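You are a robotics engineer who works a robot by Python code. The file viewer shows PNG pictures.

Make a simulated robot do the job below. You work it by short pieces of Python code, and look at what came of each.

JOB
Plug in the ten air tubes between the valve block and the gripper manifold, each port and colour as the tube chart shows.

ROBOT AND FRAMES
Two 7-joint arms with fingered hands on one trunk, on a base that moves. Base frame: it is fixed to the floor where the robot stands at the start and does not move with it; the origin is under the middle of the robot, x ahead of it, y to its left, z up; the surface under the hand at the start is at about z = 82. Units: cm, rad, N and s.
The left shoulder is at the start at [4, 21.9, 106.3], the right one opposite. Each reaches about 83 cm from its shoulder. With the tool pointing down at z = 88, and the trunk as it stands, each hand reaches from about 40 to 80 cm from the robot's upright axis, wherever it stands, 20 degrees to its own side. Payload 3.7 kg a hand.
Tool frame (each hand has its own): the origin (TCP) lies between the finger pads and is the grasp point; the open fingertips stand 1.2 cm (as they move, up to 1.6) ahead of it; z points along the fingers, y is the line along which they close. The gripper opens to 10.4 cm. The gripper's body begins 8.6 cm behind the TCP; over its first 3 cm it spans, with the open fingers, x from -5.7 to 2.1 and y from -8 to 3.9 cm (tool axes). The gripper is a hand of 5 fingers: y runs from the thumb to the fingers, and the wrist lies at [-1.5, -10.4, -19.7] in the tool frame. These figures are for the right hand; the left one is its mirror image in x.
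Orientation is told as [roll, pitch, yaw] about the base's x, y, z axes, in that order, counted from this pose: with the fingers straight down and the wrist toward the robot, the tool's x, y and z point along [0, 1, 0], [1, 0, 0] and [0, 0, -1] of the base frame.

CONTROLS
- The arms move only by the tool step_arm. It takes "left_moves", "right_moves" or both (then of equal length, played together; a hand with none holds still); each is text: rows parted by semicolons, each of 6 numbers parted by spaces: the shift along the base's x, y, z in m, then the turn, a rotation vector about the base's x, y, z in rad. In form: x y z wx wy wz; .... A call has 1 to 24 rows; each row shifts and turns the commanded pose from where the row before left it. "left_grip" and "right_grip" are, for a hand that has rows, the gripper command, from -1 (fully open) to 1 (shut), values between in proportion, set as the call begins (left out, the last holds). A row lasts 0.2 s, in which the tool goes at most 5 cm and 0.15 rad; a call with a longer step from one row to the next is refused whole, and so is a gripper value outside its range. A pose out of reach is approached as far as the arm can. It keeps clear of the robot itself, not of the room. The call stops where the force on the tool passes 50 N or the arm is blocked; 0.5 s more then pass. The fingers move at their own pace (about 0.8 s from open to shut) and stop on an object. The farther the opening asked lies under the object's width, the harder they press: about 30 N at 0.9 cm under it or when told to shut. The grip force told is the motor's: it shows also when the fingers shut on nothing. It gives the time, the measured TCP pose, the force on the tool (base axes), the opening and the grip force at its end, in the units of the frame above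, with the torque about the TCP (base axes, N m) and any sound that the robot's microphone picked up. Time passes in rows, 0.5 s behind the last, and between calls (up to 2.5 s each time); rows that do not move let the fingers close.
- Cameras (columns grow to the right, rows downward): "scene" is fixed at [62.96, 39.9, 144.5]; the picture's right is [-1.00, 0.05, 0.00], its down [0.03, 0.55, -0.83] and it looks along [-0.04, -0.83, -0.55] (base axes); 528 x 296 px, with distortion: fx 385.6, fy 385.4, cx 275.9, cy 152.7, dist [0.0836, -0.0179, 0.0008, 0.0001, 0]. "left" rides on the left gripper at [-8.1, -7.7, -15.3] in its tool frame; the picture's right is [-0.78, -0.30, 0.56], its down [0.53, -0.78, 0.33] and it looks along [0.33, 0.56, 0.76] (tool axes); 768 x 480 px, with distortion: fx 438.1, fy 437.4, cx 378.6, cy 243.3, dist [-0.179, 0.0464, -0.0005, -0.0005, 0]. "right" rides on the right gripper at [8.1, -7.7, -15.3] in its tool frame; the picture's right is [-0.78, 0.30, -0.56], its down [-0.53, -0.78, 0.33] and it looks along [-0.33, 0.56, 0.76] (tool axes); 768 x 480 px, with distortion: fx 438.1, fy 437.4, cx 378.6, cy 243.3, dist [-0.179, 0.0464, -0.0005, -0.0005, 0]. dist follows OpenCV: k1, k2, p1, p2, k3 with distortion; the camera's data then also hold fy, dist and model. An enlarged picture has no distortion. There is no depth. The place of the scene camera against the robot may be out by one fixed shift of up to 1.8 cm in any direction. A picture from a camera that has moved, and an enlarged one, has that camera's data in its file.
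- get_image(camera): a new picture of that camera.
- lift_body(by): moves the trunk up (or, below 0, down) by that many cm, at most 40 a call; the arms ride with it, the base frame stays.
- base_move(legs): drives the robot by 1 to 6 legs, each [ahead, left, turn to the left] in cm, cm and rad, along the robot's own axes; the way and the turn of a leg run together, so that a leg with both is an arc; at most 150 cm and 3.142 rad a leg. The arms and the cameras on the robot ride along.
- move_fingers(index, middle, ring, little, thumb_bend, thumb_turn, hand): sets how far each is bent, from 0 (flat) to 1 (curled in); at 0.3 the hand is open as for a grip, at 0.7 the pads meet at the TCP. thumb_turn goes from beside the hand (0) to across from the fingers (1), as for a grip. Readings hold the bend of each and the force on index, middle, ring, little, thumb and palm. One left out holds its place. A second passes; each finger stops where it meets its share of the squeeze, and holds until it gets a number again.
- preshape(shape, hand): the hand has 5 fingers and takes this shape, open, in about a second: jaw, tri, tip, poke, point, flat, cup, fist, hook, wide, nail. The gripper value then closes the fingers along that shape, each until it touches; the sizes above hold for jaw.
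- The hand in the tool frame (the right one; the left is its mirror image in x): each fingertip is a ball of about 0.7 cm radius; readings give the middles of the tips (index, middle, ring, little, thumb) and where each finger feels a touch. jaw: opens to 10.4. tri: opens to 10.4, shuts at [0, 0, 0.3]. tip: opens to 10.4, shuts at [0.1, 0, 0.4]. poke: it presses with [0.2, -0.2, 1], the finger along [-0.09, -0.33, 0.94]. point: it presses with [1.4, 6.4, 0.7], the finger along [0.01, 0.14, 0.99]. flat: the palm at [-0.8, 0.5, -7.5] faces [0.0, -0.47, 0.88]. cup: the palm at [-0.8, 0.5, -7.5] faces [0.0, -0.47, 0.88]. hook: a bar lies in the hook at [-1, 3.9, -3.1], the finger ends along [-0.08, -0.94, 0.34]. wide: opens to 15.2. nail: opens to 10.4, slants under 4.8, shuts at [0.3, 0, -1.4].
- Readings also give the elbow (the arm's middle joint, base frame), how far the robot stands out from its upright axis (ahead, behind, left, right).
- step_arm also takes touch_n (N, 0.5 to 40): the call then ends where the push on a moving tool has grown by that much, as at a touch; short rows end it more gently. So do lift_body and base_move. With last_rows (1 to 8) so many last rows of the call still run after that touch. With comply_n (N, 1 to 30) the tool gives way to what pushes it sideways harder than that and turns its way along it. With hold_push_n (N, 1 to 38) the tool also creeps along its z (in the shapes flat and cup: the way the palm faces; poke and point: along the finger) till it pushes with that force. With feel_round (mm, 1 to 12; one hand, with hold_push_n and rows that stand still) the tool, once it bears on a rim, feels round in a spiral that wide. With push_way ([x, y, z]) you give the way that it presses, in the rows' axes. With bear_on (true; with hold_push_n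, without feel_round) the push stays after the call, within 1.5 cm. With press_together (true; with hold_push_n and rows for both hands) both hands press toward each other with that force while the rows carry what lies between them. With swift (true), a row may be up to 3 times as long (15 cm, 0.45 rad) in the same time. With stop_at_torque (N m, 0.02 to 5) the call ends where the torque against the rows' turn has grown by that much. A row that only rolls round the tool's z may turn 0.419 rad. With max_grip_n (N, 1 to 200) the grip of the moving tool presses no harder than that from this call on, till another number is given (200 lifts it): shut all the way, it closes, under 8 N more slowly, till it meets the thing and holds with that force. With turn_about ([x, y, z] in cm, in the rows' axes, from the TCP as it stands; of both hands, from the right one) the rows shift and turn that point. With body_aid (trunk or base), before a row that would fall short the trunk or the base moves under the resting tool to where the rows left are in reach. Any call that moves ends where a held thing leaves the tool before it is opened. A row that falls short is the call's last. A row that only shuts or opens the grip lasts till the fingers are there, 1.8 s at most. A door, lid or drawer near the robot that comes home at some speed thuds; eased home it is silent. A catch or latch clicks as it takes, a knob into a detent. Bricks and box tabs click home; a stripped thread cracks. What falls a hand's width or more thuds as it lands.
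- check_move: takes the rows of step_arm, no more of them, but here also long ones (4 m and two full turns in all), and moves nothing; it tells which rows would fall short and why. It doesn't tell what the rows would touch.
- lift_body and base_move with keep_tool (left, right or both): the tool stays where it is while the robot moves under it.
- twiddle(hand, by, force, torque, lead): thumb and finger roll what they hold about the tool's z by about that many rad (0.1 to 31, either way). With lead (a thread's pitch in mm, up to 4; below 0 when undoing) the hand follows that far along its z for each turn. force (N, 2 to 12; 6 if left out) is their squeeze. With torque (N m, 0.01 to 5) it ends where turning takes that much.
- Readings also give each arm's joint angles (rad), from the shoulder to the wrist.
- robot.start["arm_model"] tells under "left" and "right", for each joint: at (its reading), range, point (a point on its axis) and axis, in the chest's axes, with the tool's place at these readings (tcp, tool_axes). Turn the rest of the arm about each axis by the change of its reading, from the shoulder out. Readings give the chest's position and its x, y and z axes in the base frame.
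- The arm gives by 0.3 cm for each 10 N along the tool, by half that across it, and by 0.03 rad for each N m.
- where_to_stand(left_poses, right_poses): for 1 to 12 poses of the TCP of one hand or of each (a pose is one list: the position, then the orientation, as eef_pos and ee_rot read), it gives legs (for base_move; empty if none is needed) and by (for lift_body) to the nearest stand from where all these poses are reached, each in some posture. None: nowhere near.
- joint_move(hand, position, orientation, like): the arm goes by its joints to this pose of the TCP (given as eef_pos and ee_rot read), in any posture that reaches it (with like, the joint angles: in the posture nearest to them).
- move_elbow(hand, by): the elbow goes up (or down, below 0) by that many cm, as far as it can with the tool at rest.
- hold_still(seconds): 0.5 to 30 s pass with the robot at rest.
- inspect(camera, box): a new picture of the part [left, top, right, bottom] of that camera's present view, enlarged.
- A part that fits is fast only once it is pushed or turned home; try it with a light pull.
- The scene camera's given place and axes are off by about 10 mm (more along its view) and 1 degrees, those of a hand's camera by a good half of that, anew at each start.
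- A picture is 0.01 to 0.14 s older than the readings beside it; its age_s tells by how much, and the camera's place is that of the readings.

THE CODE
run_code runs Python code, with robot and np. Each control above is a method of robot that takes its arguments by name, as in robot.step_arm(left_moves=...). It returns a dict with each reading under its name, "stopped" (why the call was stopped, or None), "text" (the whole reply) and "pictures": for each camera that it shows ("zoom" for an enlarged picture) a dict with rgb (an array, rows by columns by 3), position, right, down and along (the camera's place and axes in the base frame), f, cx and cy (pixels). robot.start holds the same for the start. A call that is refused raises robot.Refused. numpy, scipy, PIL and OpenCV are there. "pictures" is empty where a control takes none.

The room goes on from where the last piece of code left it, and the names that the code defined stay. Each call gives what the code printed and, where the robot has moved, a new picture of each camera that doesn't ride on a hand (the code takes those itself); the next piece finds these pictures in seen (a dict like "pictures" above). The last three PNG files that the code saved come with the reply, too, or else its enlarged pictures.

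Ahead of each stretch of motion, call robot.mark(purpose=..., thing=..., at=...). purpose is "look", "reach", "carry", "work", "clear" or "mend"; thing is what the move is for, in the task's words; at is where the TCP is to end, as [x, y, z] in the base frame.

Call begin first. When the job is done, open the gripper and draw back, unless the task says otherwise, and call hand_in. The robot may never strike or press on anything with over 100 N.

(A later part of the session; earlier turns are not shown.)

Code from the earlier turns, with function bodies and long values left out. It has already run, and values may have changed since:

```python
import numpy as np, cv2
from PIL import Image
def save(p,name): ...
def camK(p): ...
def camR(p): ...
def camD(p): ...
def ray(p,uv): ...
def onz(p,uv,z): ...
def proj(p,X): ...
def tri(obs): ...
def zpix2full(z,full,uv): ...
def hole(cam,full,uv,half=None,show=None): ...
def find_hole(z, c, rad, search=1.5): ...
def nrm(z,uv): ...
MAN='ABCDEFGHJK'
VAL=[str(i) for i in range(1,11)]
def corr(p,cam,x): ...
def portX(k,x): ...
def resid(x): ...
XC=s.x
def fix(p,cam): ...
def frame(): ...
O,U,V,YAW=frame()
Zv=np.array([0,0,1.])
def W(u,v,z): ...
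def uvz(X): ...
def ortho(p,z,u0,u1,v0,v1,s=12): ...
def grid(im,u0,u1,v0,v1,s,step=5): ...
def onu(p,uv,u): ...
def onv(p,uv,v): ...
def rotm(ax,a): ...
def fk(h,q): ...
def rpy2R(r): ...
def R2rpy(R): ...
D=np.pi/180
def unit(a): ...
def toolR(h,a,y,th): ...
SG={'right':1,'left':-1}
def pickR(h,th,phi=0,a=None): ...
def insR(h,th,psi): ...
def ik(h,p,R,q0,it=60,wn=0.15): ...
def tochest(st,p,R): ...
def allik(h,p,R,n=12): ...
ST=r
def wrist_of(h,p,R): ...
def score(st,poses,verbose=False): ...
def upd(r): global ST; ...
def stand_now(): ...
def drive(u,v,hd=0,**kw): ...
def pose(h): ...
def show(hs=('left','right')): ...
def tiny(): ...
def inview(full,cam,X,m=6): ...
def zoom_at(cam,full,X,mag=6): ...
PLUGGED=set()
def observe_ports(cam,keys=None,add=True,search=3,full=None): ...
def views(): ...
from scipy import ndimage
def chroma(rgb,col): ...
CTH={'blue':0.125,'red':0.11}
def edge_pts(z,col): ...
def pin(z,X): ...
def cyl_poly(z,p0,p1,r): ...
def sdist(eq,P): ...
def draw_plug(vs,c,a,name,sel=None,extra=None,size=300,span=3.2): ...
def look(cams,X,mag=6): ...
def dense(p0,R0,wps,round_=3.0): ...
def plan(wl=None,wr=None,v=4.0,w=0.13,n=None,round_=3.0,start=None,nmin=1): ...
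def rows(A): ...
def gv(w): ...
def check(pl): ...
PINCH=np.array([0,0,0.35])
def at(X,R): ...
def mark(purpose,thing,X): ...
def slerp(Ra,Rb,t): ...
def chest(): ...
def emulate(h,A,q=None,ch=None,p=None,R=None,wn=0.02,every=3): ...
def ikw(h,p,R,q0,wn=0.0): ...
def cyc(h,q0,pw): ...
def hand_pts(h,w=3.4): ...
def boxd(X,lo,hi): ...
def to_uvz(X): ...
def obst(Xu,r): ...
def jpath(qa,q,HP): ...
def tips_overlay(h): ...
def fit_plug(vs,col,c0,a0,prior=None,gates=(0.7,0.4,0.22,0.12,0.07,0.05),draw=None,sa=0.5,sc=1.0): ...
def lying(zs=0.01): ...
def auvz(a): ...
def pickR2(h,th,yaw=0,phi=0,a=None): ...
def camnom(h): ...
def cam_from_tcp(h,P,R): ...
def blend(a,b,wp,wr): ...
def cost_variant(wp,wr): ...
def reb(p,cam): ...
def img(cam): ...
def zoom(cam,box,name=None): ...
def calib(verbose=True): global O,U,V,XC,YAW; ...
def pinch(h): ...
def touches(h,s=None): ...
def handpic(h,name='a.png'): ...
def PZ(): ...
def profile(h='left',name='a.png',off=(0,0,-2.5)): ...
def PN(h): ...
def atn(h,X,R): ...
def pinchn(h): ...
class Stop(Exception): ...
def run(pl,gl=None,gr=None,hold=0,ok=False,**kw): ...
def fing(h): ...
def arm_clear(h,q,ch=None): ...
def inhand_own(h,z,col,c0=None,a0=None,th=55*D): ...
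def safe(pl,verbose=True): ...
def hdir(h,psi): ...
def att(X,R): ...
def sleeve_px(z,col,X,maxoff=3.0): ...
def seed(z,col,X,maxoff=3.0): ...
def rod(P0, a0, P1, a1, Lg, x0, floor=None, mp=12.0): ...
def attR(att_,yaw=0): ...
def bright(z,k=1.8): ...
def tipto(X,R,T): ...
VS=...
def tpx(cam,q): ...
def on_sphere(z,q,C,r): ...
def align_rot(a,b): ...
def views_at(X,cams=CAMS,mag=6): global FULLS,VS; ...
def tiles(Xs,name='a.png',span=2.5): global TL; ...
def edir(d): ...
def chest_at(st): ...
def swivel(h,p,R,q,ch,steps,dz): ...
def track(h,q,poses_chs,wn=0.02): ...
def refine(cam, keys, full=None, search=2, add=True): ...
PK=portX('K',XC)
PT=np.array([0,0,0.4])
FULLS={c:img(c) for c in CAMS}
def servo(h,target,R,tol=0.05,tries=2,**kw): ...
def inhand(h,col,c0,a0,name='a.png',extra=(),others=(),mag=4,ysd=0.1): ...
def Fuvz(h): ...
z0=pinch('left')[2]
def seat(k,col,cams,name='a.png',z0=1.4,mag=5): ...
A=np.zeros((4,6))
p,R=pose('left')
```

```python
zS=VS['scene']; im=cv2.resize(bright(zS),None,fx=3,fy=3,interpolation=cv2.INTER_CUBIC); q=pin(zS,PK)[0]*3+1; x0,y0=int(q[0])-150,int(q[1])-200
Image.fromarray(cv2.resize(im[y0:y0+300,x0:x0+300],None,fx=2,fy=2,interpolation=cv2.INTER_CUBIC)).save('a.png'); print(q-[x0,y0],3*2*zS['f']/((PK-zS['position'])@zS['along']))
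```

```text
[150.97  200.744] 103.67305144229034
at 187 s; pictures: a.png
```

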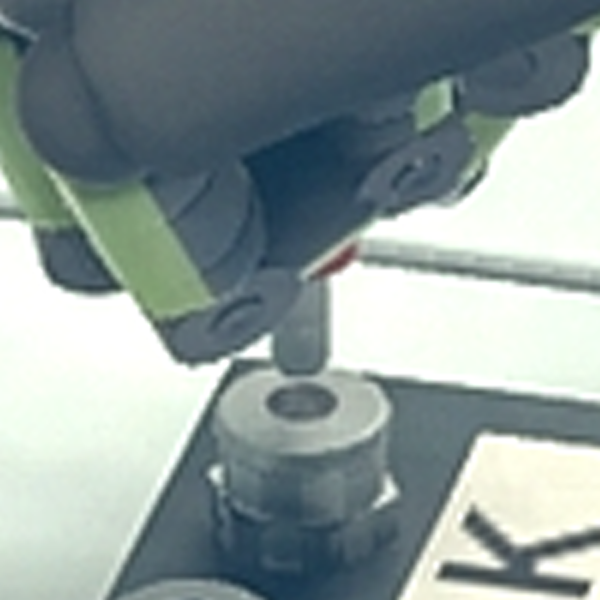

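```python
zb0=pinch('left')[2]-0.61
A=np.zeros((7,6)); A[:,2]=-0.002
run({'left':A},touch_n=5); print(Fuvz('left'),'ball',round(pinch('left')[2]-zb0,2))
r=run({'left':np.zeros((7,6))},hold_push_n=20,push_way=[0,0,-1],ok=True); print(Fuvz('left'),'ball',round(pinch('left')[2]-zb0,2)); fing('left')
mark('work','light pull on the red air tube in manifold port K',PK+2*Zv)
for dz in (0.9,0.35,0.35):
    A=np.zeros((2,6)); A[:,2]=dz/200
    run({'left':A},hold=2,ok=True); print(Fuvz('left'),'ball',round(pinch('left')[2]-zb0,2),ST['left_fingertips'][::4])
    if Fuvz('left')[2]<-5: break
tiny()
```

```text
[ 0.623 -0.334  4.3  ] ball -0.65
['heard: snap']
[-3.245 -1.709 19.5  ] ball -1.5
left tips [[-0.23, 0.48, 0.28], [-0.27, -1.48, 0.31]] F [17.9, 0.1, 0.0, 0.0, 18.9, 0.1] touch [[-0.14, 0.17, 0.28], None, None, None, [-0.21, -0.9, 0.34]] pinch [35.91  0.36 86.81] touch z [np.float64(86.94), np.float64(86.92)]
[-1.982 -0.702  6.8  ] ball -1.23 [[-0.18, 0.51, 0.31], [-0.07, -1.42, 0.29]]
[-0.269  0.546  2.5  ] ball -1.18 [[-0.13, 0.67, 0.33], [-0.07, -1.42, 0.29]]
[-1.073  0.094 -2.7  ] ball -1.14 [[-0.12, 0.66, 0.44], [0.01, -1.37, 0.21]]
at 193 s; pictures: scene, t.png
```

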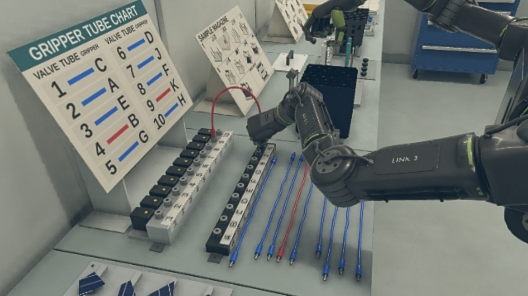

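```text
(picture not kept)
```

```python
A=np.zeros((2,6)); A[:,2]=0.35/200
run({'left':A},hold=3,ok=True); print(Fuvz('left'),'ball',round(pinch('left')[2]-zb0,2),ST['left_fingertips'][::4]); tiny()
```

```text
[-0.163 -0.153 -9.   ] ball -1.06 [[-0.12, 0.66, 0.44], [0.01, -1.37, 0.21]]
at 194 s; pictures: scene, t.png
```

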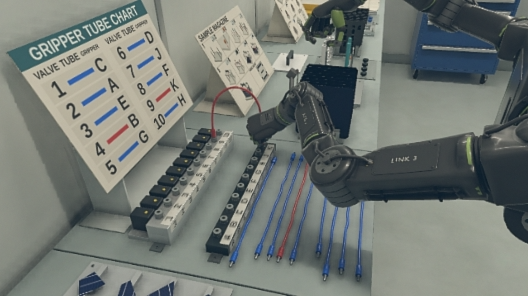

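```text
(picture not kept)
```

```python
PLUGGED.add('K')
def release(h,to,opening=2.6,v=3.5,back=None):
    g={('gl' if h=='left' else 'gr'):gv(opening)}; key='wl' if h=='left' else 'wr'
    run({h:np.zeros((1,6))},**g,ok=True); p,R=pose(h)
    hd=-unit([R[0,2],R[1,2],0]) if back is None else back
    return [(p+2.0*Zv+1.6*hd,R),(p+5*Zv+4.5*hd,R)]+to
mark('clear','let go of the plug in port K',W(2,-12,103))
TH=28*D
wl=release('left',[att(W(2,-12,103),insR('left',TH,15*D))])
PLN=plan(wl,None,v=4); assert safe(PLN); run(PLN)
Rp=pickR2('right',90*D)
PLN=plan(None,[atn('right',W(27,-25,100),Rp),atn('right',W(24,-30.6,87.5),Rp)],v=4,round_=5); print(safe(PLN))
PL2=plan(None,[atn('right',W(27,-25,100),Rp),atn('right',W(24,-31,82.8),Rp)],v=4,round_=5); print(safe(PL2))
seat('K','red',['left','scene'],name='a.png'); save(img('right'),'b.png')
```

```text
left rows 12 arm clr wafer/table [16.8 12.4] hand clr wafer/chart/tent [11.2 16.7 22.1] err 0.0 q [ 0.96  1.24 -0.76  2.37  0.94 -1.42  1.69] elbow [-32. -34. 112.]
right rows 11 arm clr wafer/table [ 9.3 17.5] hand clr wafer/chart/tent [11.8 37.8 25.3] err 0.0 q [ 1.24  0.47 -1.78  2.39  0.47 -1.64  1.7 ] elbow [ 55. -39. 107.]
True
right rows 12 arm clr wafer/table [ 9.3 14.6] hand clr wafer/chart/tent [11.8 37.8 25.3] err 0.0 q [ 1.12  0.48 -1.85  2.32  0.31 -1.58  1.69] elbow [ 55. -40. 104.]
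True
K centre above hole 1.3 [ 0.03 -0.05] {'n': [265, 0], 'rms': [0.013, 0], 'sd_tip': 0.066}
at 200 s; pictures: scene, a.png, b.png
```

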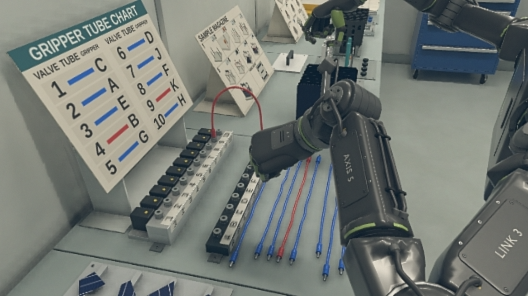

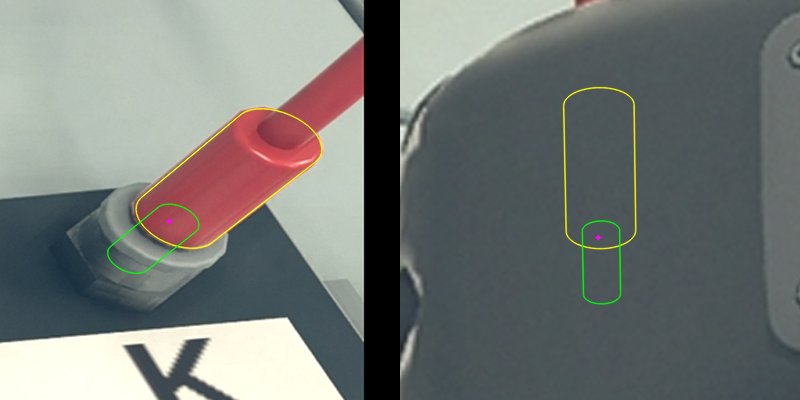

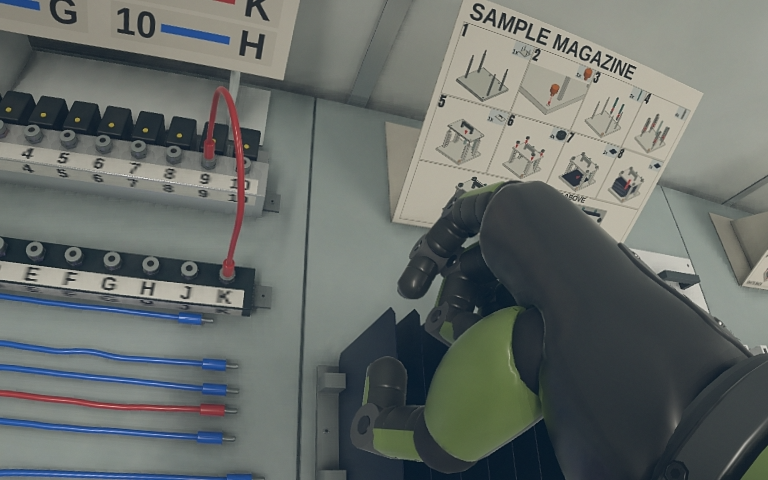

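```python
show(['left','right'])
print(stand_now())
print(CTH)
```

```text
left uvz [  1.61 -11.91 103.65] F [-0.3, -0.3, 0.0] T [0.01, -0.02, 0.0] open 2.71 grip 0.0 q [ 0.89  1.21 -0.66  2.37  0.95 -1.45  1.66] elbow [-32. -34. 111.]
right uvz [ 43.79 -14.06 112.09] F [-0.5, -0.1, 0.5] T [0.0, -0.03, -0.05] open 2.99 grip 0.0 q [ 1.56  0.84 -1.09  1.86  1.22 -1.51  1.13] elbow [ 64. -46. 118.]
(np.float64(14.18381724017602), np.float64(-60.9499322174099), np.float64(-0.2492181700470173), 117.14)
{'blue': 0.125, 'red': 0.11}
at 200 s; pictures: none, as the robot has not moved
```

```python
fs={c:img(c) for c in ['scene','left','right']}
save(fs['scene'],'a.png');save(fs['left'],'b.png');save(fs['right'],'c.png')
fing('right');fing('left')
print(PN('right'),PT,PINCH)
```

```text
right tips [[0.2, 2.14, -1.43], [0.21, -2.31, -1.41]] F [0.0, 0.0, 0.0, 0.0, 0.0, 0.0] touch None pinch [ 43.89 -14.1  113.46] touch z []
left tips [[0.03, 1.97, 0.44], [-0.01, -2.13, 0.3]] F [0.0, 0.0, 0.0, 0.0, 0.0, 0.1] touch None pinch [  1.76 -11.87 103.34] touch z []
[ 0.25  0.   -1.35] [0.  0.  0.4] [0.   0.   0.35]
at 200 s; pictures: a.png, b.png, c.png
```

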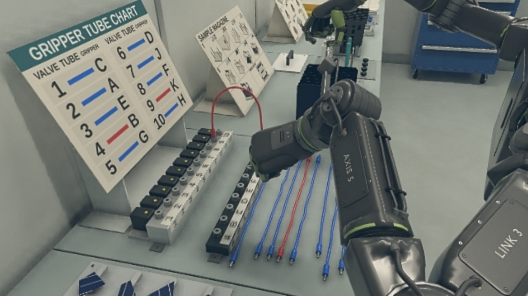

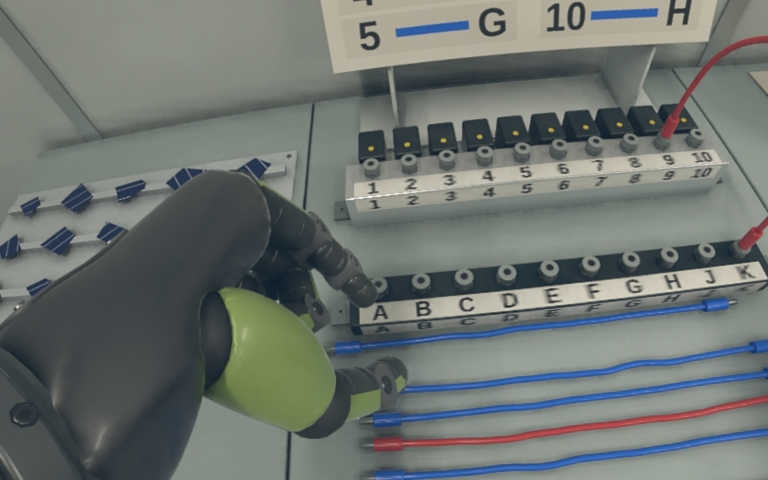

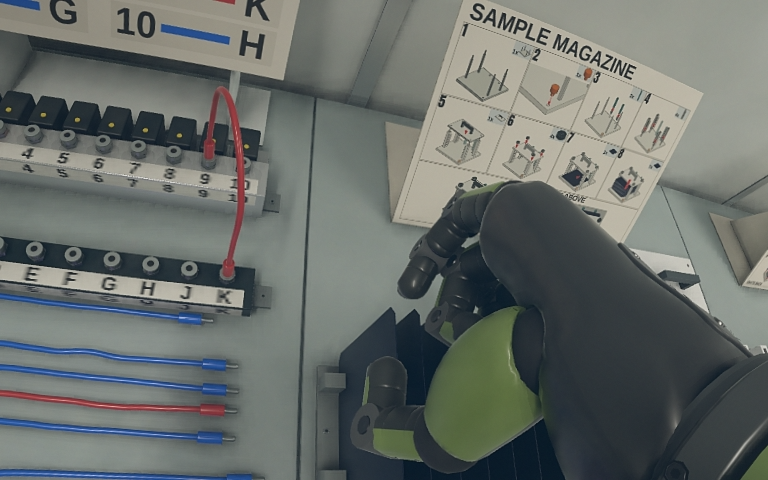

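```python
Rp=pickR2('right',90*D)
pl=plan(wr=[atn('right',W(27,-25,100),Rp),atn('right',W(24,-30.6,88.5),Rp)])
if safe(pl):
    mark('reach','blue tube for 10-H',atn('right',W(24,-30.6,82.9),Rp)[0])
    run(pl,gr=gv(2.0),hold=1)
show(); fing('right')
f=img('right'); save(f,'b.png')
o=ortho(fix(f,'right'),82.3,5,42,-34,-14,s=22); Image.fromarray(grid(o,5,42,-34,-14,22,2)).save('c.png')
```

```text
right rows 11 arm clr wafer/table [ 9.4 18.2] hand clr wafer/chart/tent [11.8 37.7 25.2] err 0.0 q [ 1.27  0.46 -1.77  2.41  0.5  -1.65  1.7 ] elbow [ 55. -38. 108.]
left uvz [  1.59 -11.94 103.61] F [-0.2, 0.1, -0.3] T [0.01, 0.0, 0.03] open 2.71 grip 0.0 q [ 0.89  1.21 -0.66  2.37  0.94 -1.45  1.66] elbow [-32. -34. 111.]
right uvz [ 24.41 -30.62  87.1 ] F [0.3, -0.2, 0.0] T [0.01, 0.02, 0.02] open 2.07 grip 0.0 q [ 1.17  0.47 -1.68  2.4   0.46 -1.7   1.62] elbow [ 55. -40. 106.]
right tips [[0.28, 1.77, -1.43], [0.32, -1.79, -1.46]] F [0.0, 0.0, 0.0, 0.1, 0.0, 0.0] touch None pinch [ 24.16 -30.62  88.45] touch z []
at 203 s; pictures: scene, b.png, c.png
```

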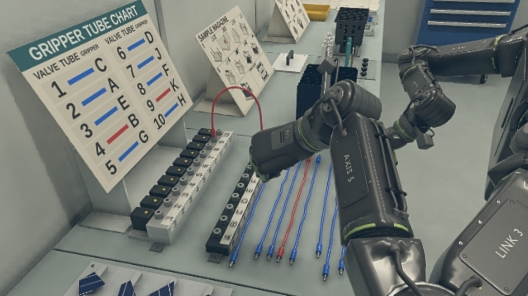

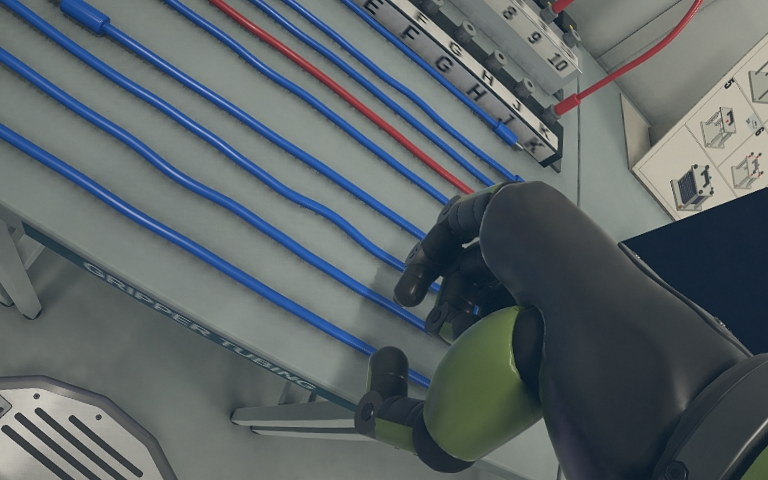

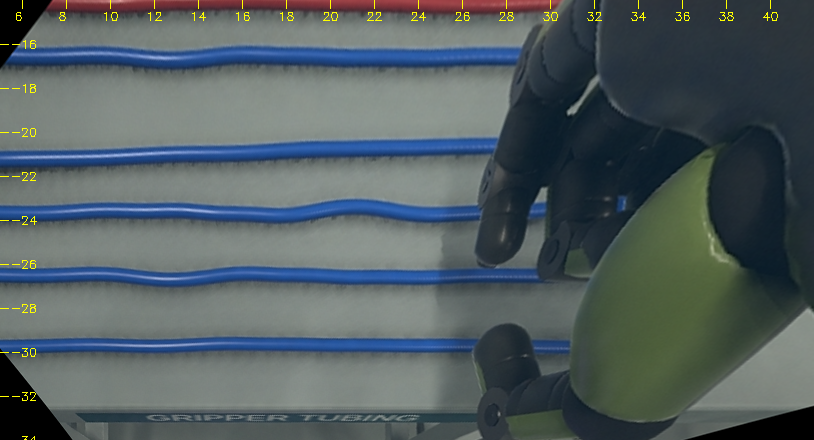

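```python
def tubelines(f,cam,u0,u1,v0=-33,v1=-3.6,col='blue',z=82.3):
    s=30; o=ortho(fix(f,cam),z,u0,u1,v0,v1,s=s); m=(chroma(o,col)>CTH[col]).mean(1); lab,n=ndimage.label(m>0.5); out=[]
    for i in range(1,n+1):
        idx=np.where(lab==i)[0]
        if len(idx)>0.3*s: out.append((round(v1-idx.mean()/s,2),round(len(idx)/s,2)))
    return out
print(tubelines(f,'right',22.5,25))
vt=tubelines(f,'right',22.5,25)[-1][0]
p,R=pose('right')
pl=plan(wr=[atn('right',W(24,vt-0.05,83.9),Rp)],v=2.5)
run(pl,gr=gv(1.7))
r=run({'right':np.tile([0,0,-0.003,0,0,0],(5,1))},touch_n=4)
show(['right']);fing('right');handpic('right','b.png')
```

```text
[(np.float64(-4.33), 1.17), (np.float64(-9.13), 0.97), (np.float64(-11.62), 0.93), (np.float64(-16.62), 0.8), (np.float64(-20.7), 0.77), (np.float64(-23.7), 0.7), (np.float64(-26.58), 0.67), (np.float64(-29.68), 0.6)]
["stopped in row 5 (right hand): the force on the tool changed by as much as was asked; the commanded pose now lies on the row's line, as far along as the tool got"]
right uvz [ 24.05 -29.75  81.58] F [-0.3, 0.2, 2.6] T [-0.02, -0.06, 0.0] open 1.63 grip 0.0 q [ 1.08  0.48 -1.78  2.27  0.31 -1.57  1.62] elbow [ 55. -41. 103.]
right tips [[0.3, 1.65, -1.23], [0.15, -1.57, -1.56]] F [0.0, 0.0, 0.0, 0.0, 0.0, 0.0] touch None pinch [ 23.8  -29.76  82.93] touch z []
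at 206 s; pictures: scene, b.png
```

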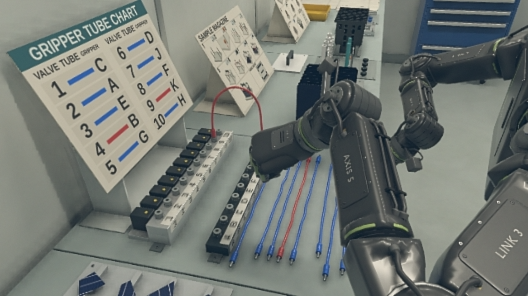

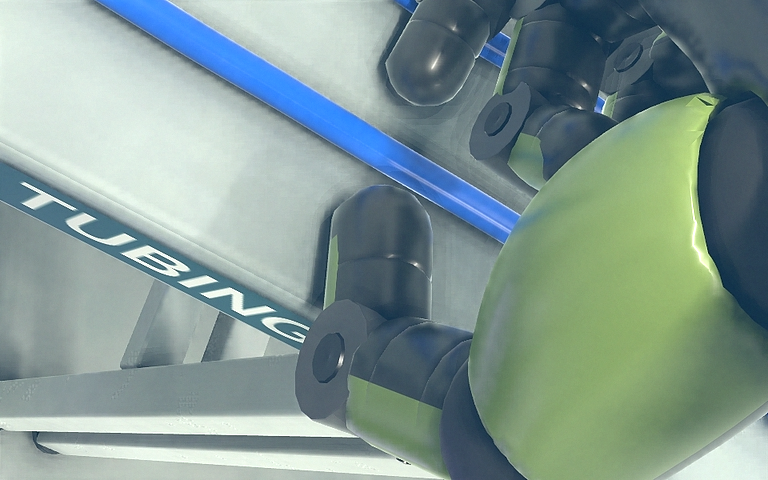

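```python
r=run({'right':np.zeros((4,6))},gr=1,max_grip_n=5,hold_push_n=3,push_way=[0,0,-1],ok=True)
show(['right']);fing('right')
mark('carry','blue tube for 10-H',atn('right',W(24,-14,118),Rp)[0])
r=run({'right':np.tile([0,0,0.008,0,0,0],(3,1))},ok=True)
show(['right']);fing('right');handpic('right','b.png')
```

```text
right uvz [ 24.19 -29.58  81.65] F [0.0, -1.3, 4.8] T [0.01, -0.07, -0.05] open 0.03 grip 4.7 q [ 1.09  0.48 -1.78  2.28  0.31 -1.57  1.62] elbow [ 55. -41. 103.]
right tips [[0.48, 0.33, -1.3], [0.25, -1.19, -1.45]] F [0.0, 0.1, 0.0, 0.0, 0.0, 0.1] touch None pinch [ 23.94 -29.58  83.  ] touch z []
right uvz [ 24.11 -29.64  83.86] F [-0.7, 0.0, -1.1] T [0.01, 0.01, -0.02] open 0.03 grip 4.9 q [ 1.11  0.48 -1.73  2.32  0.38 -1.62  1.6 ] elbow [ 55. -41. 104.]
right tips [[0.53, 0.3, -1.3], [0.28, -1.04, -1.4]] F [0.1, 0.0, 0.1, 0.1, 0.0, 0.0] touch None pinch [ 23.86 -29.64  85.21] touch z []
at 209 s; pictures: scene, b.png
```

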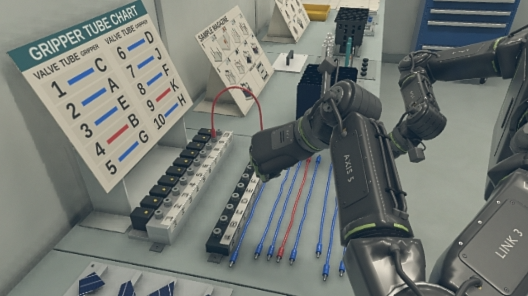

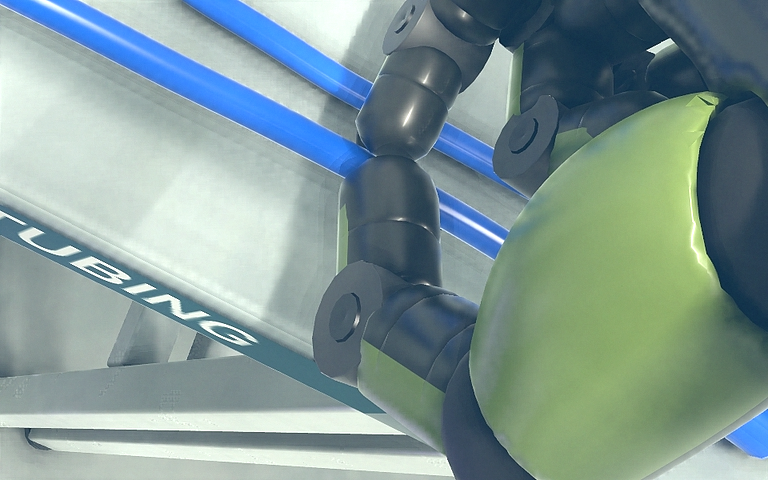

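```python
f=img('right'); save(f,'b.png')
o=ortho(fix(f,'right'),82.3,5,42,-34,-14,s=22); Image.fromarray(grid(o,5,42,-34,-14,22,2)).save('c.png')
print(tubelines(f,'right',22.5,25))
```

```text
[(np.float64(-4.27), 1.23), (np.float64(-9.05), 1.07), (np.float64(-11.52), 1.0), (np.float64(-16.55), 0.87), (np.float64(-20.62), 0.8), (np.float64(-23.62), 0.73), (np.float64(-27.68), 0.67), (np.float64(-29.05), 0.73)]
at 209 s; pictures: b.png, c.png
```

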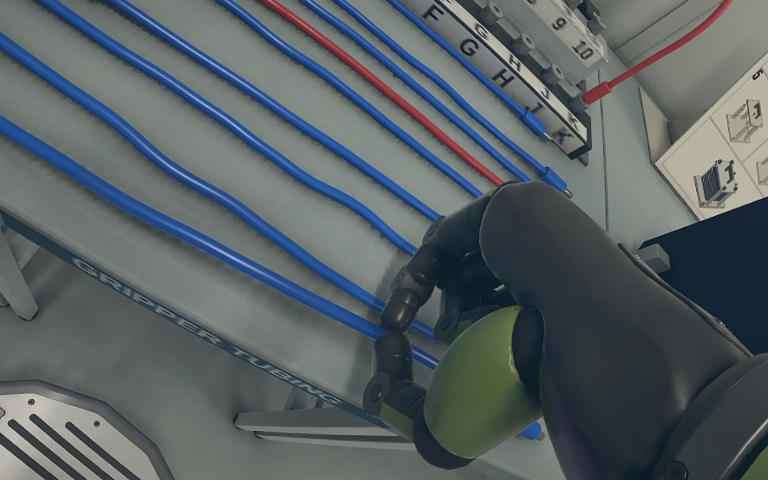

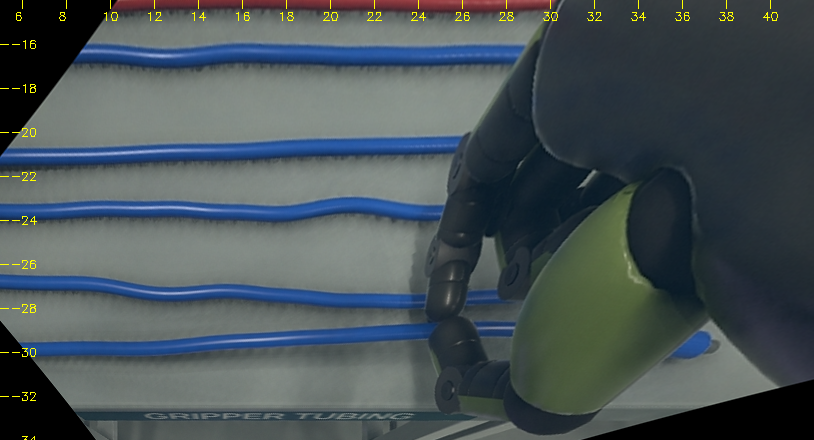

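```python
pl=plan(wr=[atn('right',W(23,-29,101),Rp)],v=3.0)
run(pl,ok=True)
show(['right']);fing('right')
f=img('right'); save(f,'b.png'); save(img('left'),'c.png')
```

```text
right uvz [ 23.24 -29.04  99.73] F [1.0, 0.0, 0.0] T [0.02, 0.02, 0.05] open 0.03 grip 5.4 q [ 1.51  0.4  -1.43  2.42  0.97 -1.77  1.66] elbow [ 54. -37. 116.]
right tips [[0.53, 0.3, -1.3], [0.28, -1.04, -1.4]] F [0.1, 0.0, 0.0, 0.0, 0.0, 0.0] touch None pinch [ 23.   -29.04 101.08] touch z []
at 212 s; pictures: scene, b.png, c.png
```

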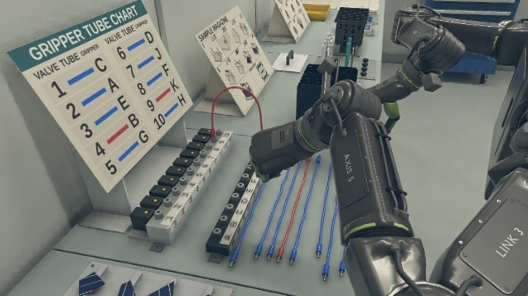

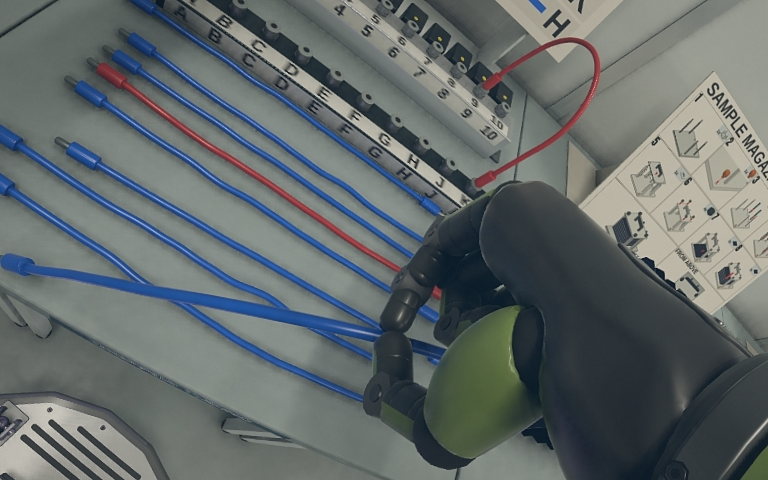

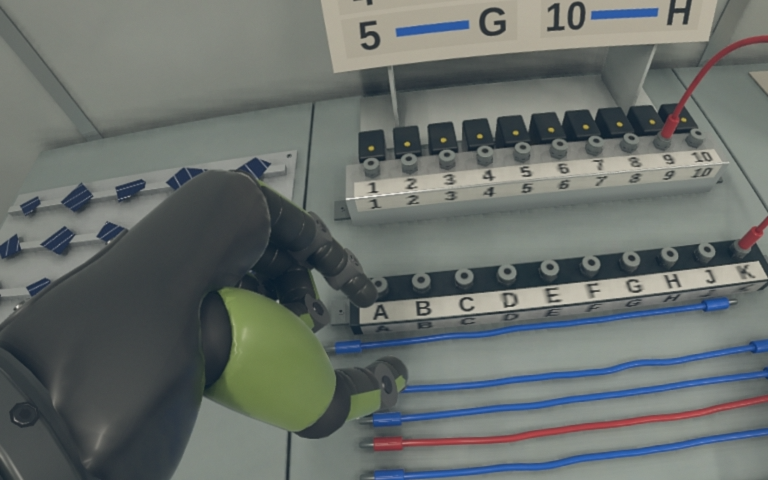

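```python
pl=plan(wr=[atn('right',W(24,-27,112),Rp),atn('right',W(25,-14,117),Rp)],v=3.0,round_=4)
if safe(pl): run(pl,hold=3,ok=True)
show(['right']);fing('right')
f=img('right'); save(f,'b.png'); save(img('left'),'c.png')
```

```text
right rows 10 arm clr wafer/table [15.  27.3] hand clr wafer/chart/tent [21.3 37.2 36.3] err 0.0 q [ 1.93  0.37 -1.41  1.72  1.36 -1.51  1.12] elbow [ 52. -37. 128.]
right uvz [ 25.19 -14.05 115.72] F [0.1, -0.2, -0.7] T [-0.01, -0.05, 0.0] open 0.03 grip 5.1 q [ 1.81  0.33 -1.25  1.71  1.26 -1.65  1.09] elbow [ 52. -36. 125.]
right tips [[0.53, 0.3, -1.3], [0.28, -1.04, -1.4]] F [0.1, 0.0, 0.1, 0.1, 0.0, 0.0] touch None pinch [ 24.93 -14.05 117.07] touch z []
at 219 s; pictures: scene, b.png, c.png
```

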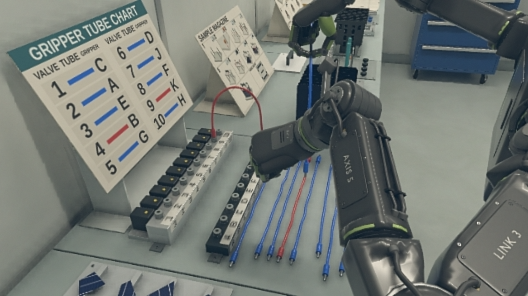

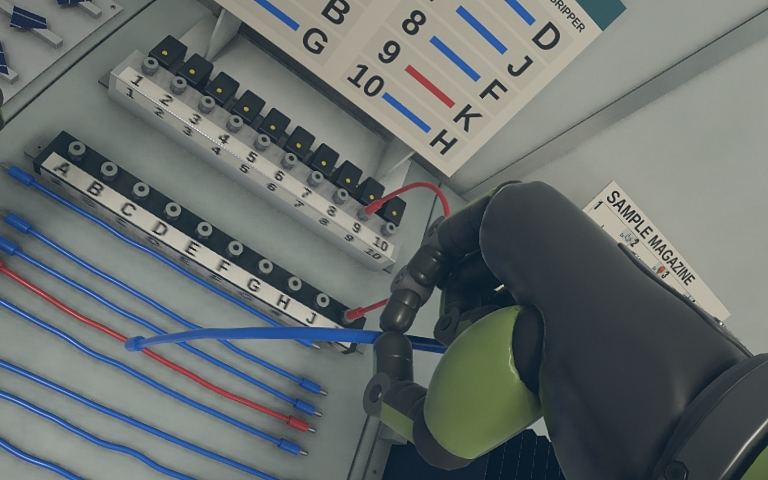

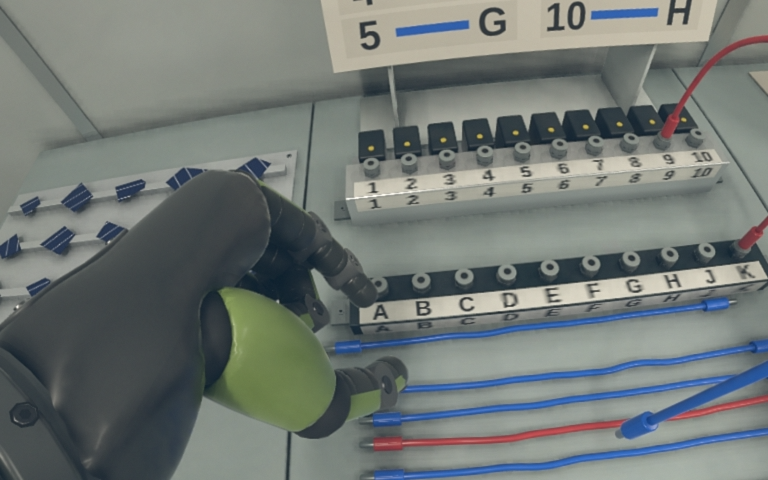

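```python
fl=img('left');fr=img('right')
X,e=tri([(fix(fl,'left'),(637,425)),(fix(fr,'right'),(135,343))]); print(uvz(X).round(2),e)
views_at(X,cams=['left','right'],mag=6)
c,a,inf=fit_plug(list(VS.values()),'blue',X,unit(-Zv-0.3*U),draw='a.png'); print(uvz(c).round(2),auvz(a).round(2),inf)
cL,aL=c,a
```

```text
[ 16.07 -15.73  94.37] [0.1069633152150973, 0.1069633152151008]
[ 16.46 -15.81  93.69] [-0.21 -0.03 -0.98] {'n': [226, 256], 'rms': [0.012, 0.027], 'sd_tip': 0.043}
at 219 s; pictures: a.png
```

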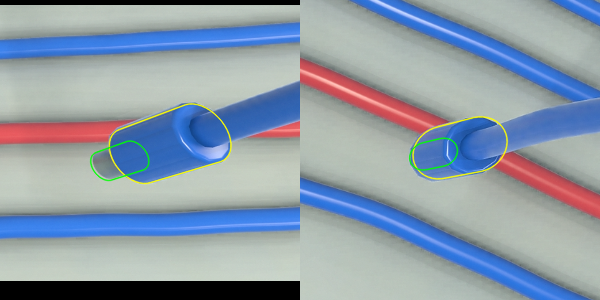

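```python
import types
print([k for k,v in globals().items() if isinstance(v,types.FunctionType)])
def graspR(h,a,th,psi): return toolR(h,a,SG[h]*np.sin(psi)*U+np.cos(psi)*V,th)
def appdir(h,a,R): 
    z=R[:,2]; b=unit(z-a*(a@z)); return b
Rg=graspR('left',aL,28*D,15*D); b=appdir('left',aL,Rg); G=cL-0.3*aL
print(auvz(b).round(2),auvz(Rg[:,2]).round(2))
pl=plan(wl=[att(G-3.2*b+0.5*Zv,Rg)])
print(safe(pl))
```

```text
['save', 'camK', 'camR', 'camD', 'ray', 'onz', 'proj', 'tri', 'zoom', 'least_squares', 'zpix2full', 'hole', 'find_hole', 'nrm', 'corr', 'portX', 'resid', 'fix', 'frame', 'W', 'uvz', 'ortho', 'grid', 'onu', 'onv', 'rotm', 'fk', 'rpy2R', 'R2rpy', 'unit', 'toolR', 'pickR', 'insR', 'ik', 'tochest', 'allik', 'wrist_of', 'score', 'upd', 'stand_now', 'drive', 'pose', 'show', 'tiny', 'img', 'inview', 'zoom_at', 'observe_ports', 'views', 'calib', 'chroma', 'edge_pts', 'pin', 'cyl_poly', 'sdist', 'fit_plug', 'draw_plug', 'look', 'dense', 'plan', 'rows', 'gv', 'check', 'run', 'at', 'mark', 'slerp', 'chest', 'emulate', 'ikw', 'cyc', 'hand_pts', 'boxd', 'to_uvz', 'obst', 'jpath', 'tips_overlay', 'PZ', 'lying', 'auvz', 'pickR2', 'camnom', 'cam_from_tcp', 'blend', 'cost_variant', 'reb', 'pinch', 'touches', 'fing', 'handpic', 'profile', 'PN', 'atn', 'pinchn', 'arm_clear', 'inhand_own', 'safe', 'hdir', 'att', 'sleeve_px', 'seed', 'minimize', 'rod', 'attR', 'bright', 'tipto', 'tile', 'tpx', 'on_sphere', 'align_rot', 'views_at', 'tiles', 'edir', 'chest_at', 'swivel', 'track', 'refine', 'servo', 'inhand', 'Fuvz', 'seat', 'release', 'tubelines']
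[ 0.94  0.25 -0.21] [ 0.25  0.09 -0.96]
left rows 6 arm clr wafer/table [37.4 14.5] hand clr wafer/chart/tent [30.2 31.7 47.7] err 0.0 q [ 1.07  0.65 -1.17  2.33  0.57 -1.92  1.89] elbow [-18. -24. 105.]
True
at 219 s; pictures: scene
```

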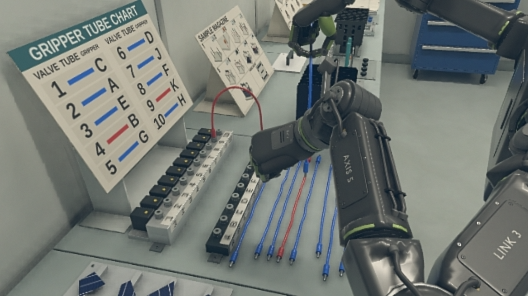

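```python
mark('reach','left plug of the blue tube for 10-H',att(G,Rg)[0])
run(pl,hold=1)
show(); fing('left')
views_at(cL,cams=['left','right','scene'],mag=5)
c,a,inf=fit_plug([VS['left'],VS['right']],'blue',cL,aL); print(uvz(c).round(2),auvz(a).round(2),inf)
draw_plug(list(VS.values()),c,a,'a.png'); save(FULLS['left'],'b.png')
```

```text
left uvz [ 13.52 -16.81  95.51] F [-0.4, -0.4, 0.2] T [-0.01, -0.04, 0.01] open 2.71 grip 0.0 q [ 0.98  0.63 -1.08  2.34  0.51 -1.95  1.82] elbow [-17. -26. 103.]
right uvz [ 25.45 -14.02 115.48] F [0.3, -0.1, 0.0] T [-0.01, 0.0, 0.0] open 0.03 grip 5.3 q [ 1.8   0.33 -1.26  1.73  1.25 -1.65  1.1 ] elbow [ 52. -36. 125.]
left tips [[0.03, 1.97, 0.44], [-0.01, -2.13, 0.3]] F [0.0, 0.1, 0.1, 0.0, 0.0, 0.0] touch None pinch [ 13.61 -16.78  95.17] touch z []
[ 16.75 -16.15  93.38] [-0.19 -0.04 -0.98] {'n': [126, 99], 'rms': [0.022, 0.024], 'sd_tip': 0.068}
at 221 s; pictures: scene, a.png, b.png
```

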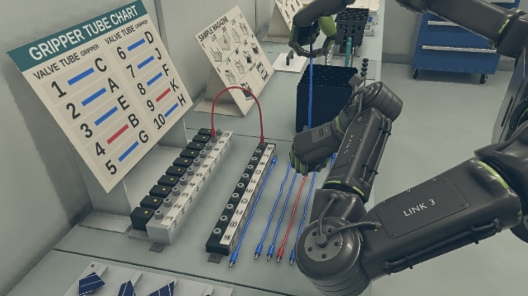

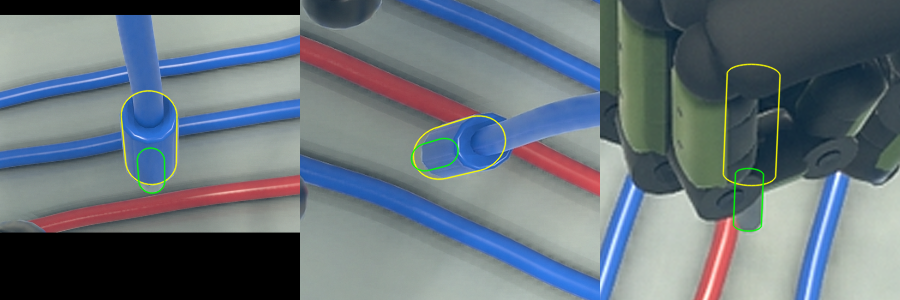

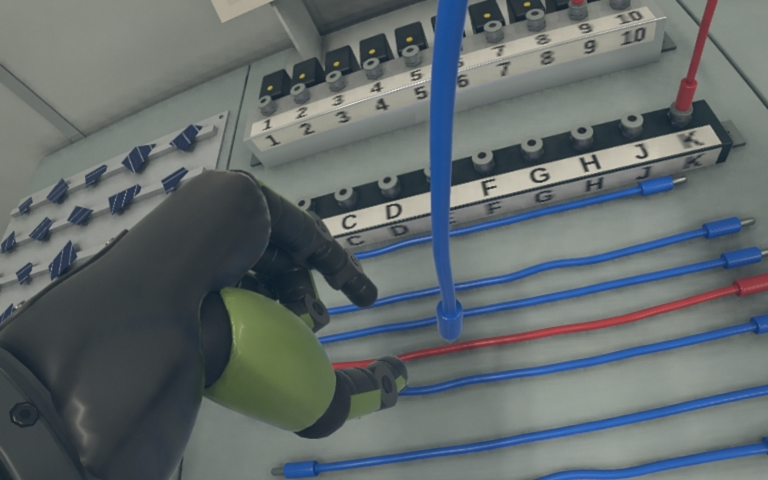

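```python
cL,aL=c,a
Rg=graspR('left',aL,28*D,15*D); G=cL-0.25*aL
run(plan(wl=[att(G,Rg)],v=1.8),hold=2)
show(); fing('left'); print(uvz(G).round(2))
views_at(cL,cams=['left','right','scene'],mag=5)
c,a,inf=fit_plug([VS['left'],VS['right']],'blue',cL,aL); print(uvz(c).round(2),auvz(a).round(2),inf)
p,R=pose('left'); print('tool',(R.T@(c-p)).round(2),(R.T@a).round(2))
draw_plug(list(VS.values()),c,a,'a.png',size=400)
```

```text
left uvz [ 16.81 -16.09  93.99] F [-1.0, -0.4, -0.3] T [-0.03, 0.0, -0.04] open 2.71 grip 0.0 q [ 0.97  0.54 -1.12  2.24  0.45 -1.92  1.83] elbow [-15. -25. 102.]
right uvz [ 25.47 -14.   115.48] F [0.0, -1.0, -0.9] T [0.03, 0.02, -0.03] open 0.03 grip 4.8 q [ 1.8   0.33 -1.26  1.72  1.25 -1.65  1.1 ] elbow [ 52. -36. 125.]
left tips [[0.03, 1.97, 0.44], [-0.01, -2.13, 0.3]] F [0.0, 0.0, 0.0, 0.1, 0.0, 0.1] touch None pinch [ 16.9  -16.06  93.65] touch z []
[ 16.8  -16.14  93.63]
[ 16.91 -16.11  93.44] [-0.19 -0.05 -0.98] {'n': [99, 105], 'rms': [0.011, 0.024], 'sd_tip': 0.075}
tool [ 0.07 -0.05  0.55] [ 0.47 -0.01  0.88]
at 222 s; pictures: scene, a.png
```

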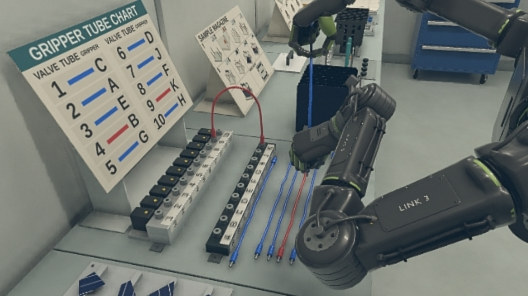

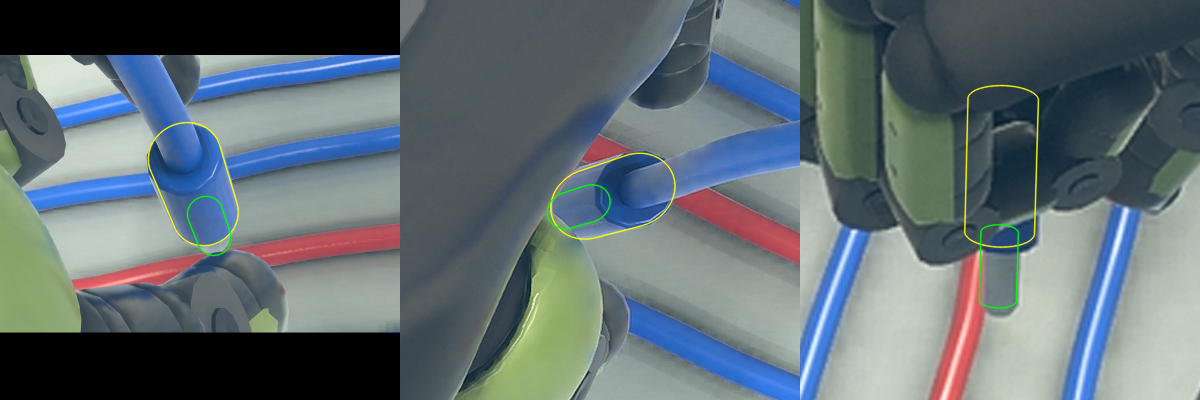

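```python
run({'left':np.zeros((4,6))},gl=1,max_grip_n=15)
show(); fing('left')
cL,aL=inhand('left','blue',c,a,others=('right','scene'),mag=5)
p,R=pose('left'); HL=(R.T@(cL-p),R.T@aL)
```

```text
['stopped in row 4 (left hand): the held thing left the tool; the commanded pose is now the measured one']
left uvz [ 16.79 -16.07  94.  ] F [1.0, -0.9, 0.2] T [0.01, -0.03, 0.03] open 0.0 grip 0.0 q [ 0.97  0.54 -1.12  2.24  0.45 -1.92  1.83] elbow [-15. -25. 102.]
Traceback (most recent call last):
  File "code125", line 1, in <module>
    run({'left':np.zeros((4,6))},gl=1,max_grip_n=15)
    ~~~^^^^^^^^^^^^^^^^^^^^^^^^^^^^^^^^^^^^^^^^^^^^^
  File "code50", line 14, in run
    show(list(pl)); raise Stop(r['stopped'])
                    ^^^^^^^^^^^^^^^^^^^^^^^^
Stop: stopped in row 4 (left hand): the held thing left the tool; the commanded pose is now the measured one
at 224 s; pictures: scene
```

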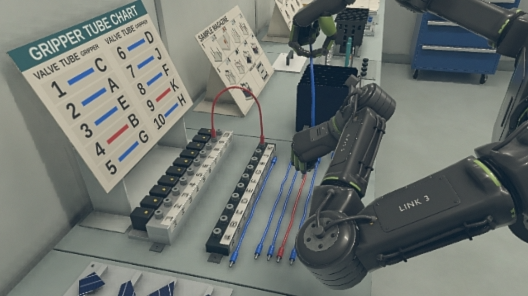

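```python
show(); fing('left'); print(ST['text'])
views_at(cL,cams=['left','right','scene'],mag=4)
draw_plug(list(VS.values()),c,a,'a.png',size=400,span=4.5); save(FULLS['left'],'b.png')
```

```text
left uvz [ 16.79 -16.07  94.  ] F [1.0, -0.9, 0.2] T [0.01, -0.03, 0.03] open 0.0 grip 0.0 q [ 0.97  0.54 -1.12  2.24  0.45 -1.92  1.83] elbow [-15. -25. 102.]
right uvz [ 25.47 -14.   115.48] F [0.4, 0.5, -0.5] T [0.01, -0.01, 0.02] open 0.03 grip 5.3 q [ 1.8   0.33 -1.26  1.72  1.25 -1.65  1.1 ] elbow [ 52. -36. 125.]
left tips [[-0.29, 0.15, 0.31], [0.67, -0.2, 0.14]] F [0.0, 0.0, 0.0, 0.0, 0.0, 0.0] touch None pinch [ 16.89 -16.04  93.66] touch z []
time_s: 224.0
left_eef_pos: [52.69, -31.9, 94.0]
left_ee_rot: [-0.287, -0.012, -0.033]
left_contact_force: [1.0, -0.9, 0.2]
left_mean force: [0.09, 0.07, -0.13]
left_torque: [0.01, -0.03, 0.03]
left_opening: 0.0
left_grip_force: 0.0
left_shape: tip
left_bend: [0.71, 0.94, 0.95, 0.96, 0.7, 1.0]
left_finger forces: [0.0, 0.0, 0.0, 0.0, 0.0, 0.0]
left_fingertips: [[-0.29, 0.15, 0.31], [0.84, -0.33, -4.78], [2.5, -0.73, -5.48], [3.61, -0.82, -6.21], [0.67, -0.2, 0.14]]
left_joint angles: [0.967, 0.541, -1.124, 2.241, 0.449, -1.916, 1.829]
left_elbow: [53.03, 0.83, 101.96]
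right_eef_pos: [52.16, -40.81, 115.48]
right_ee_rot: [-0.002, -0.002, -0.296]
right_contact_force: [0.4, 0.5, -0.5]
right_mean force: [-0.14, -0.19, -0.46]
right_torque: [0.01, -0.01, 0.02]
right_opening: 0.03
right_grip_force: 5.3
right_shape: nail
right_bend: [0.76, 1.0, 1.0, 1.0, 0.5, 1.0]
right_finger forces: [0.0, 0.0, 0.1, 0.0, 0.0, 0.1]
right_fingertips: [[0.53, 0.3, -1.3], [-0.78, -0.26, -5.66], [-2.47, -0.5, -6.41], [-3.68, -0.49, -6.96], [0.28, -1.04, -1.4]]
right_joint angles: [1.805, 0.333, -1.258, 1.724, 1.255, -1.648, 1.1]
right_elbow: [23.45, -59.67, 125.11]
left joints allow a turn about the tool's z of: [4.189, -1.047]
trunk travel left (down, up): [-41.1, 6.0]
robot x, y, heading: [10.47, -16.45, -0.542]
stands out: [52.9, 33.5, 43.9, 37.0]
chest position: [10.72, -16.51, 117.48]
chest axes: [[0.8565, -0.5162, -0.0024], [0.5162, 0.8565, -0.0004], [0.0023, -0.0009, 1.0]]
stopped in row 4 (left hand): the held thing left the tool; the commanded pose is now the measured one
at 226 s; pictures: a.png, b.png
```

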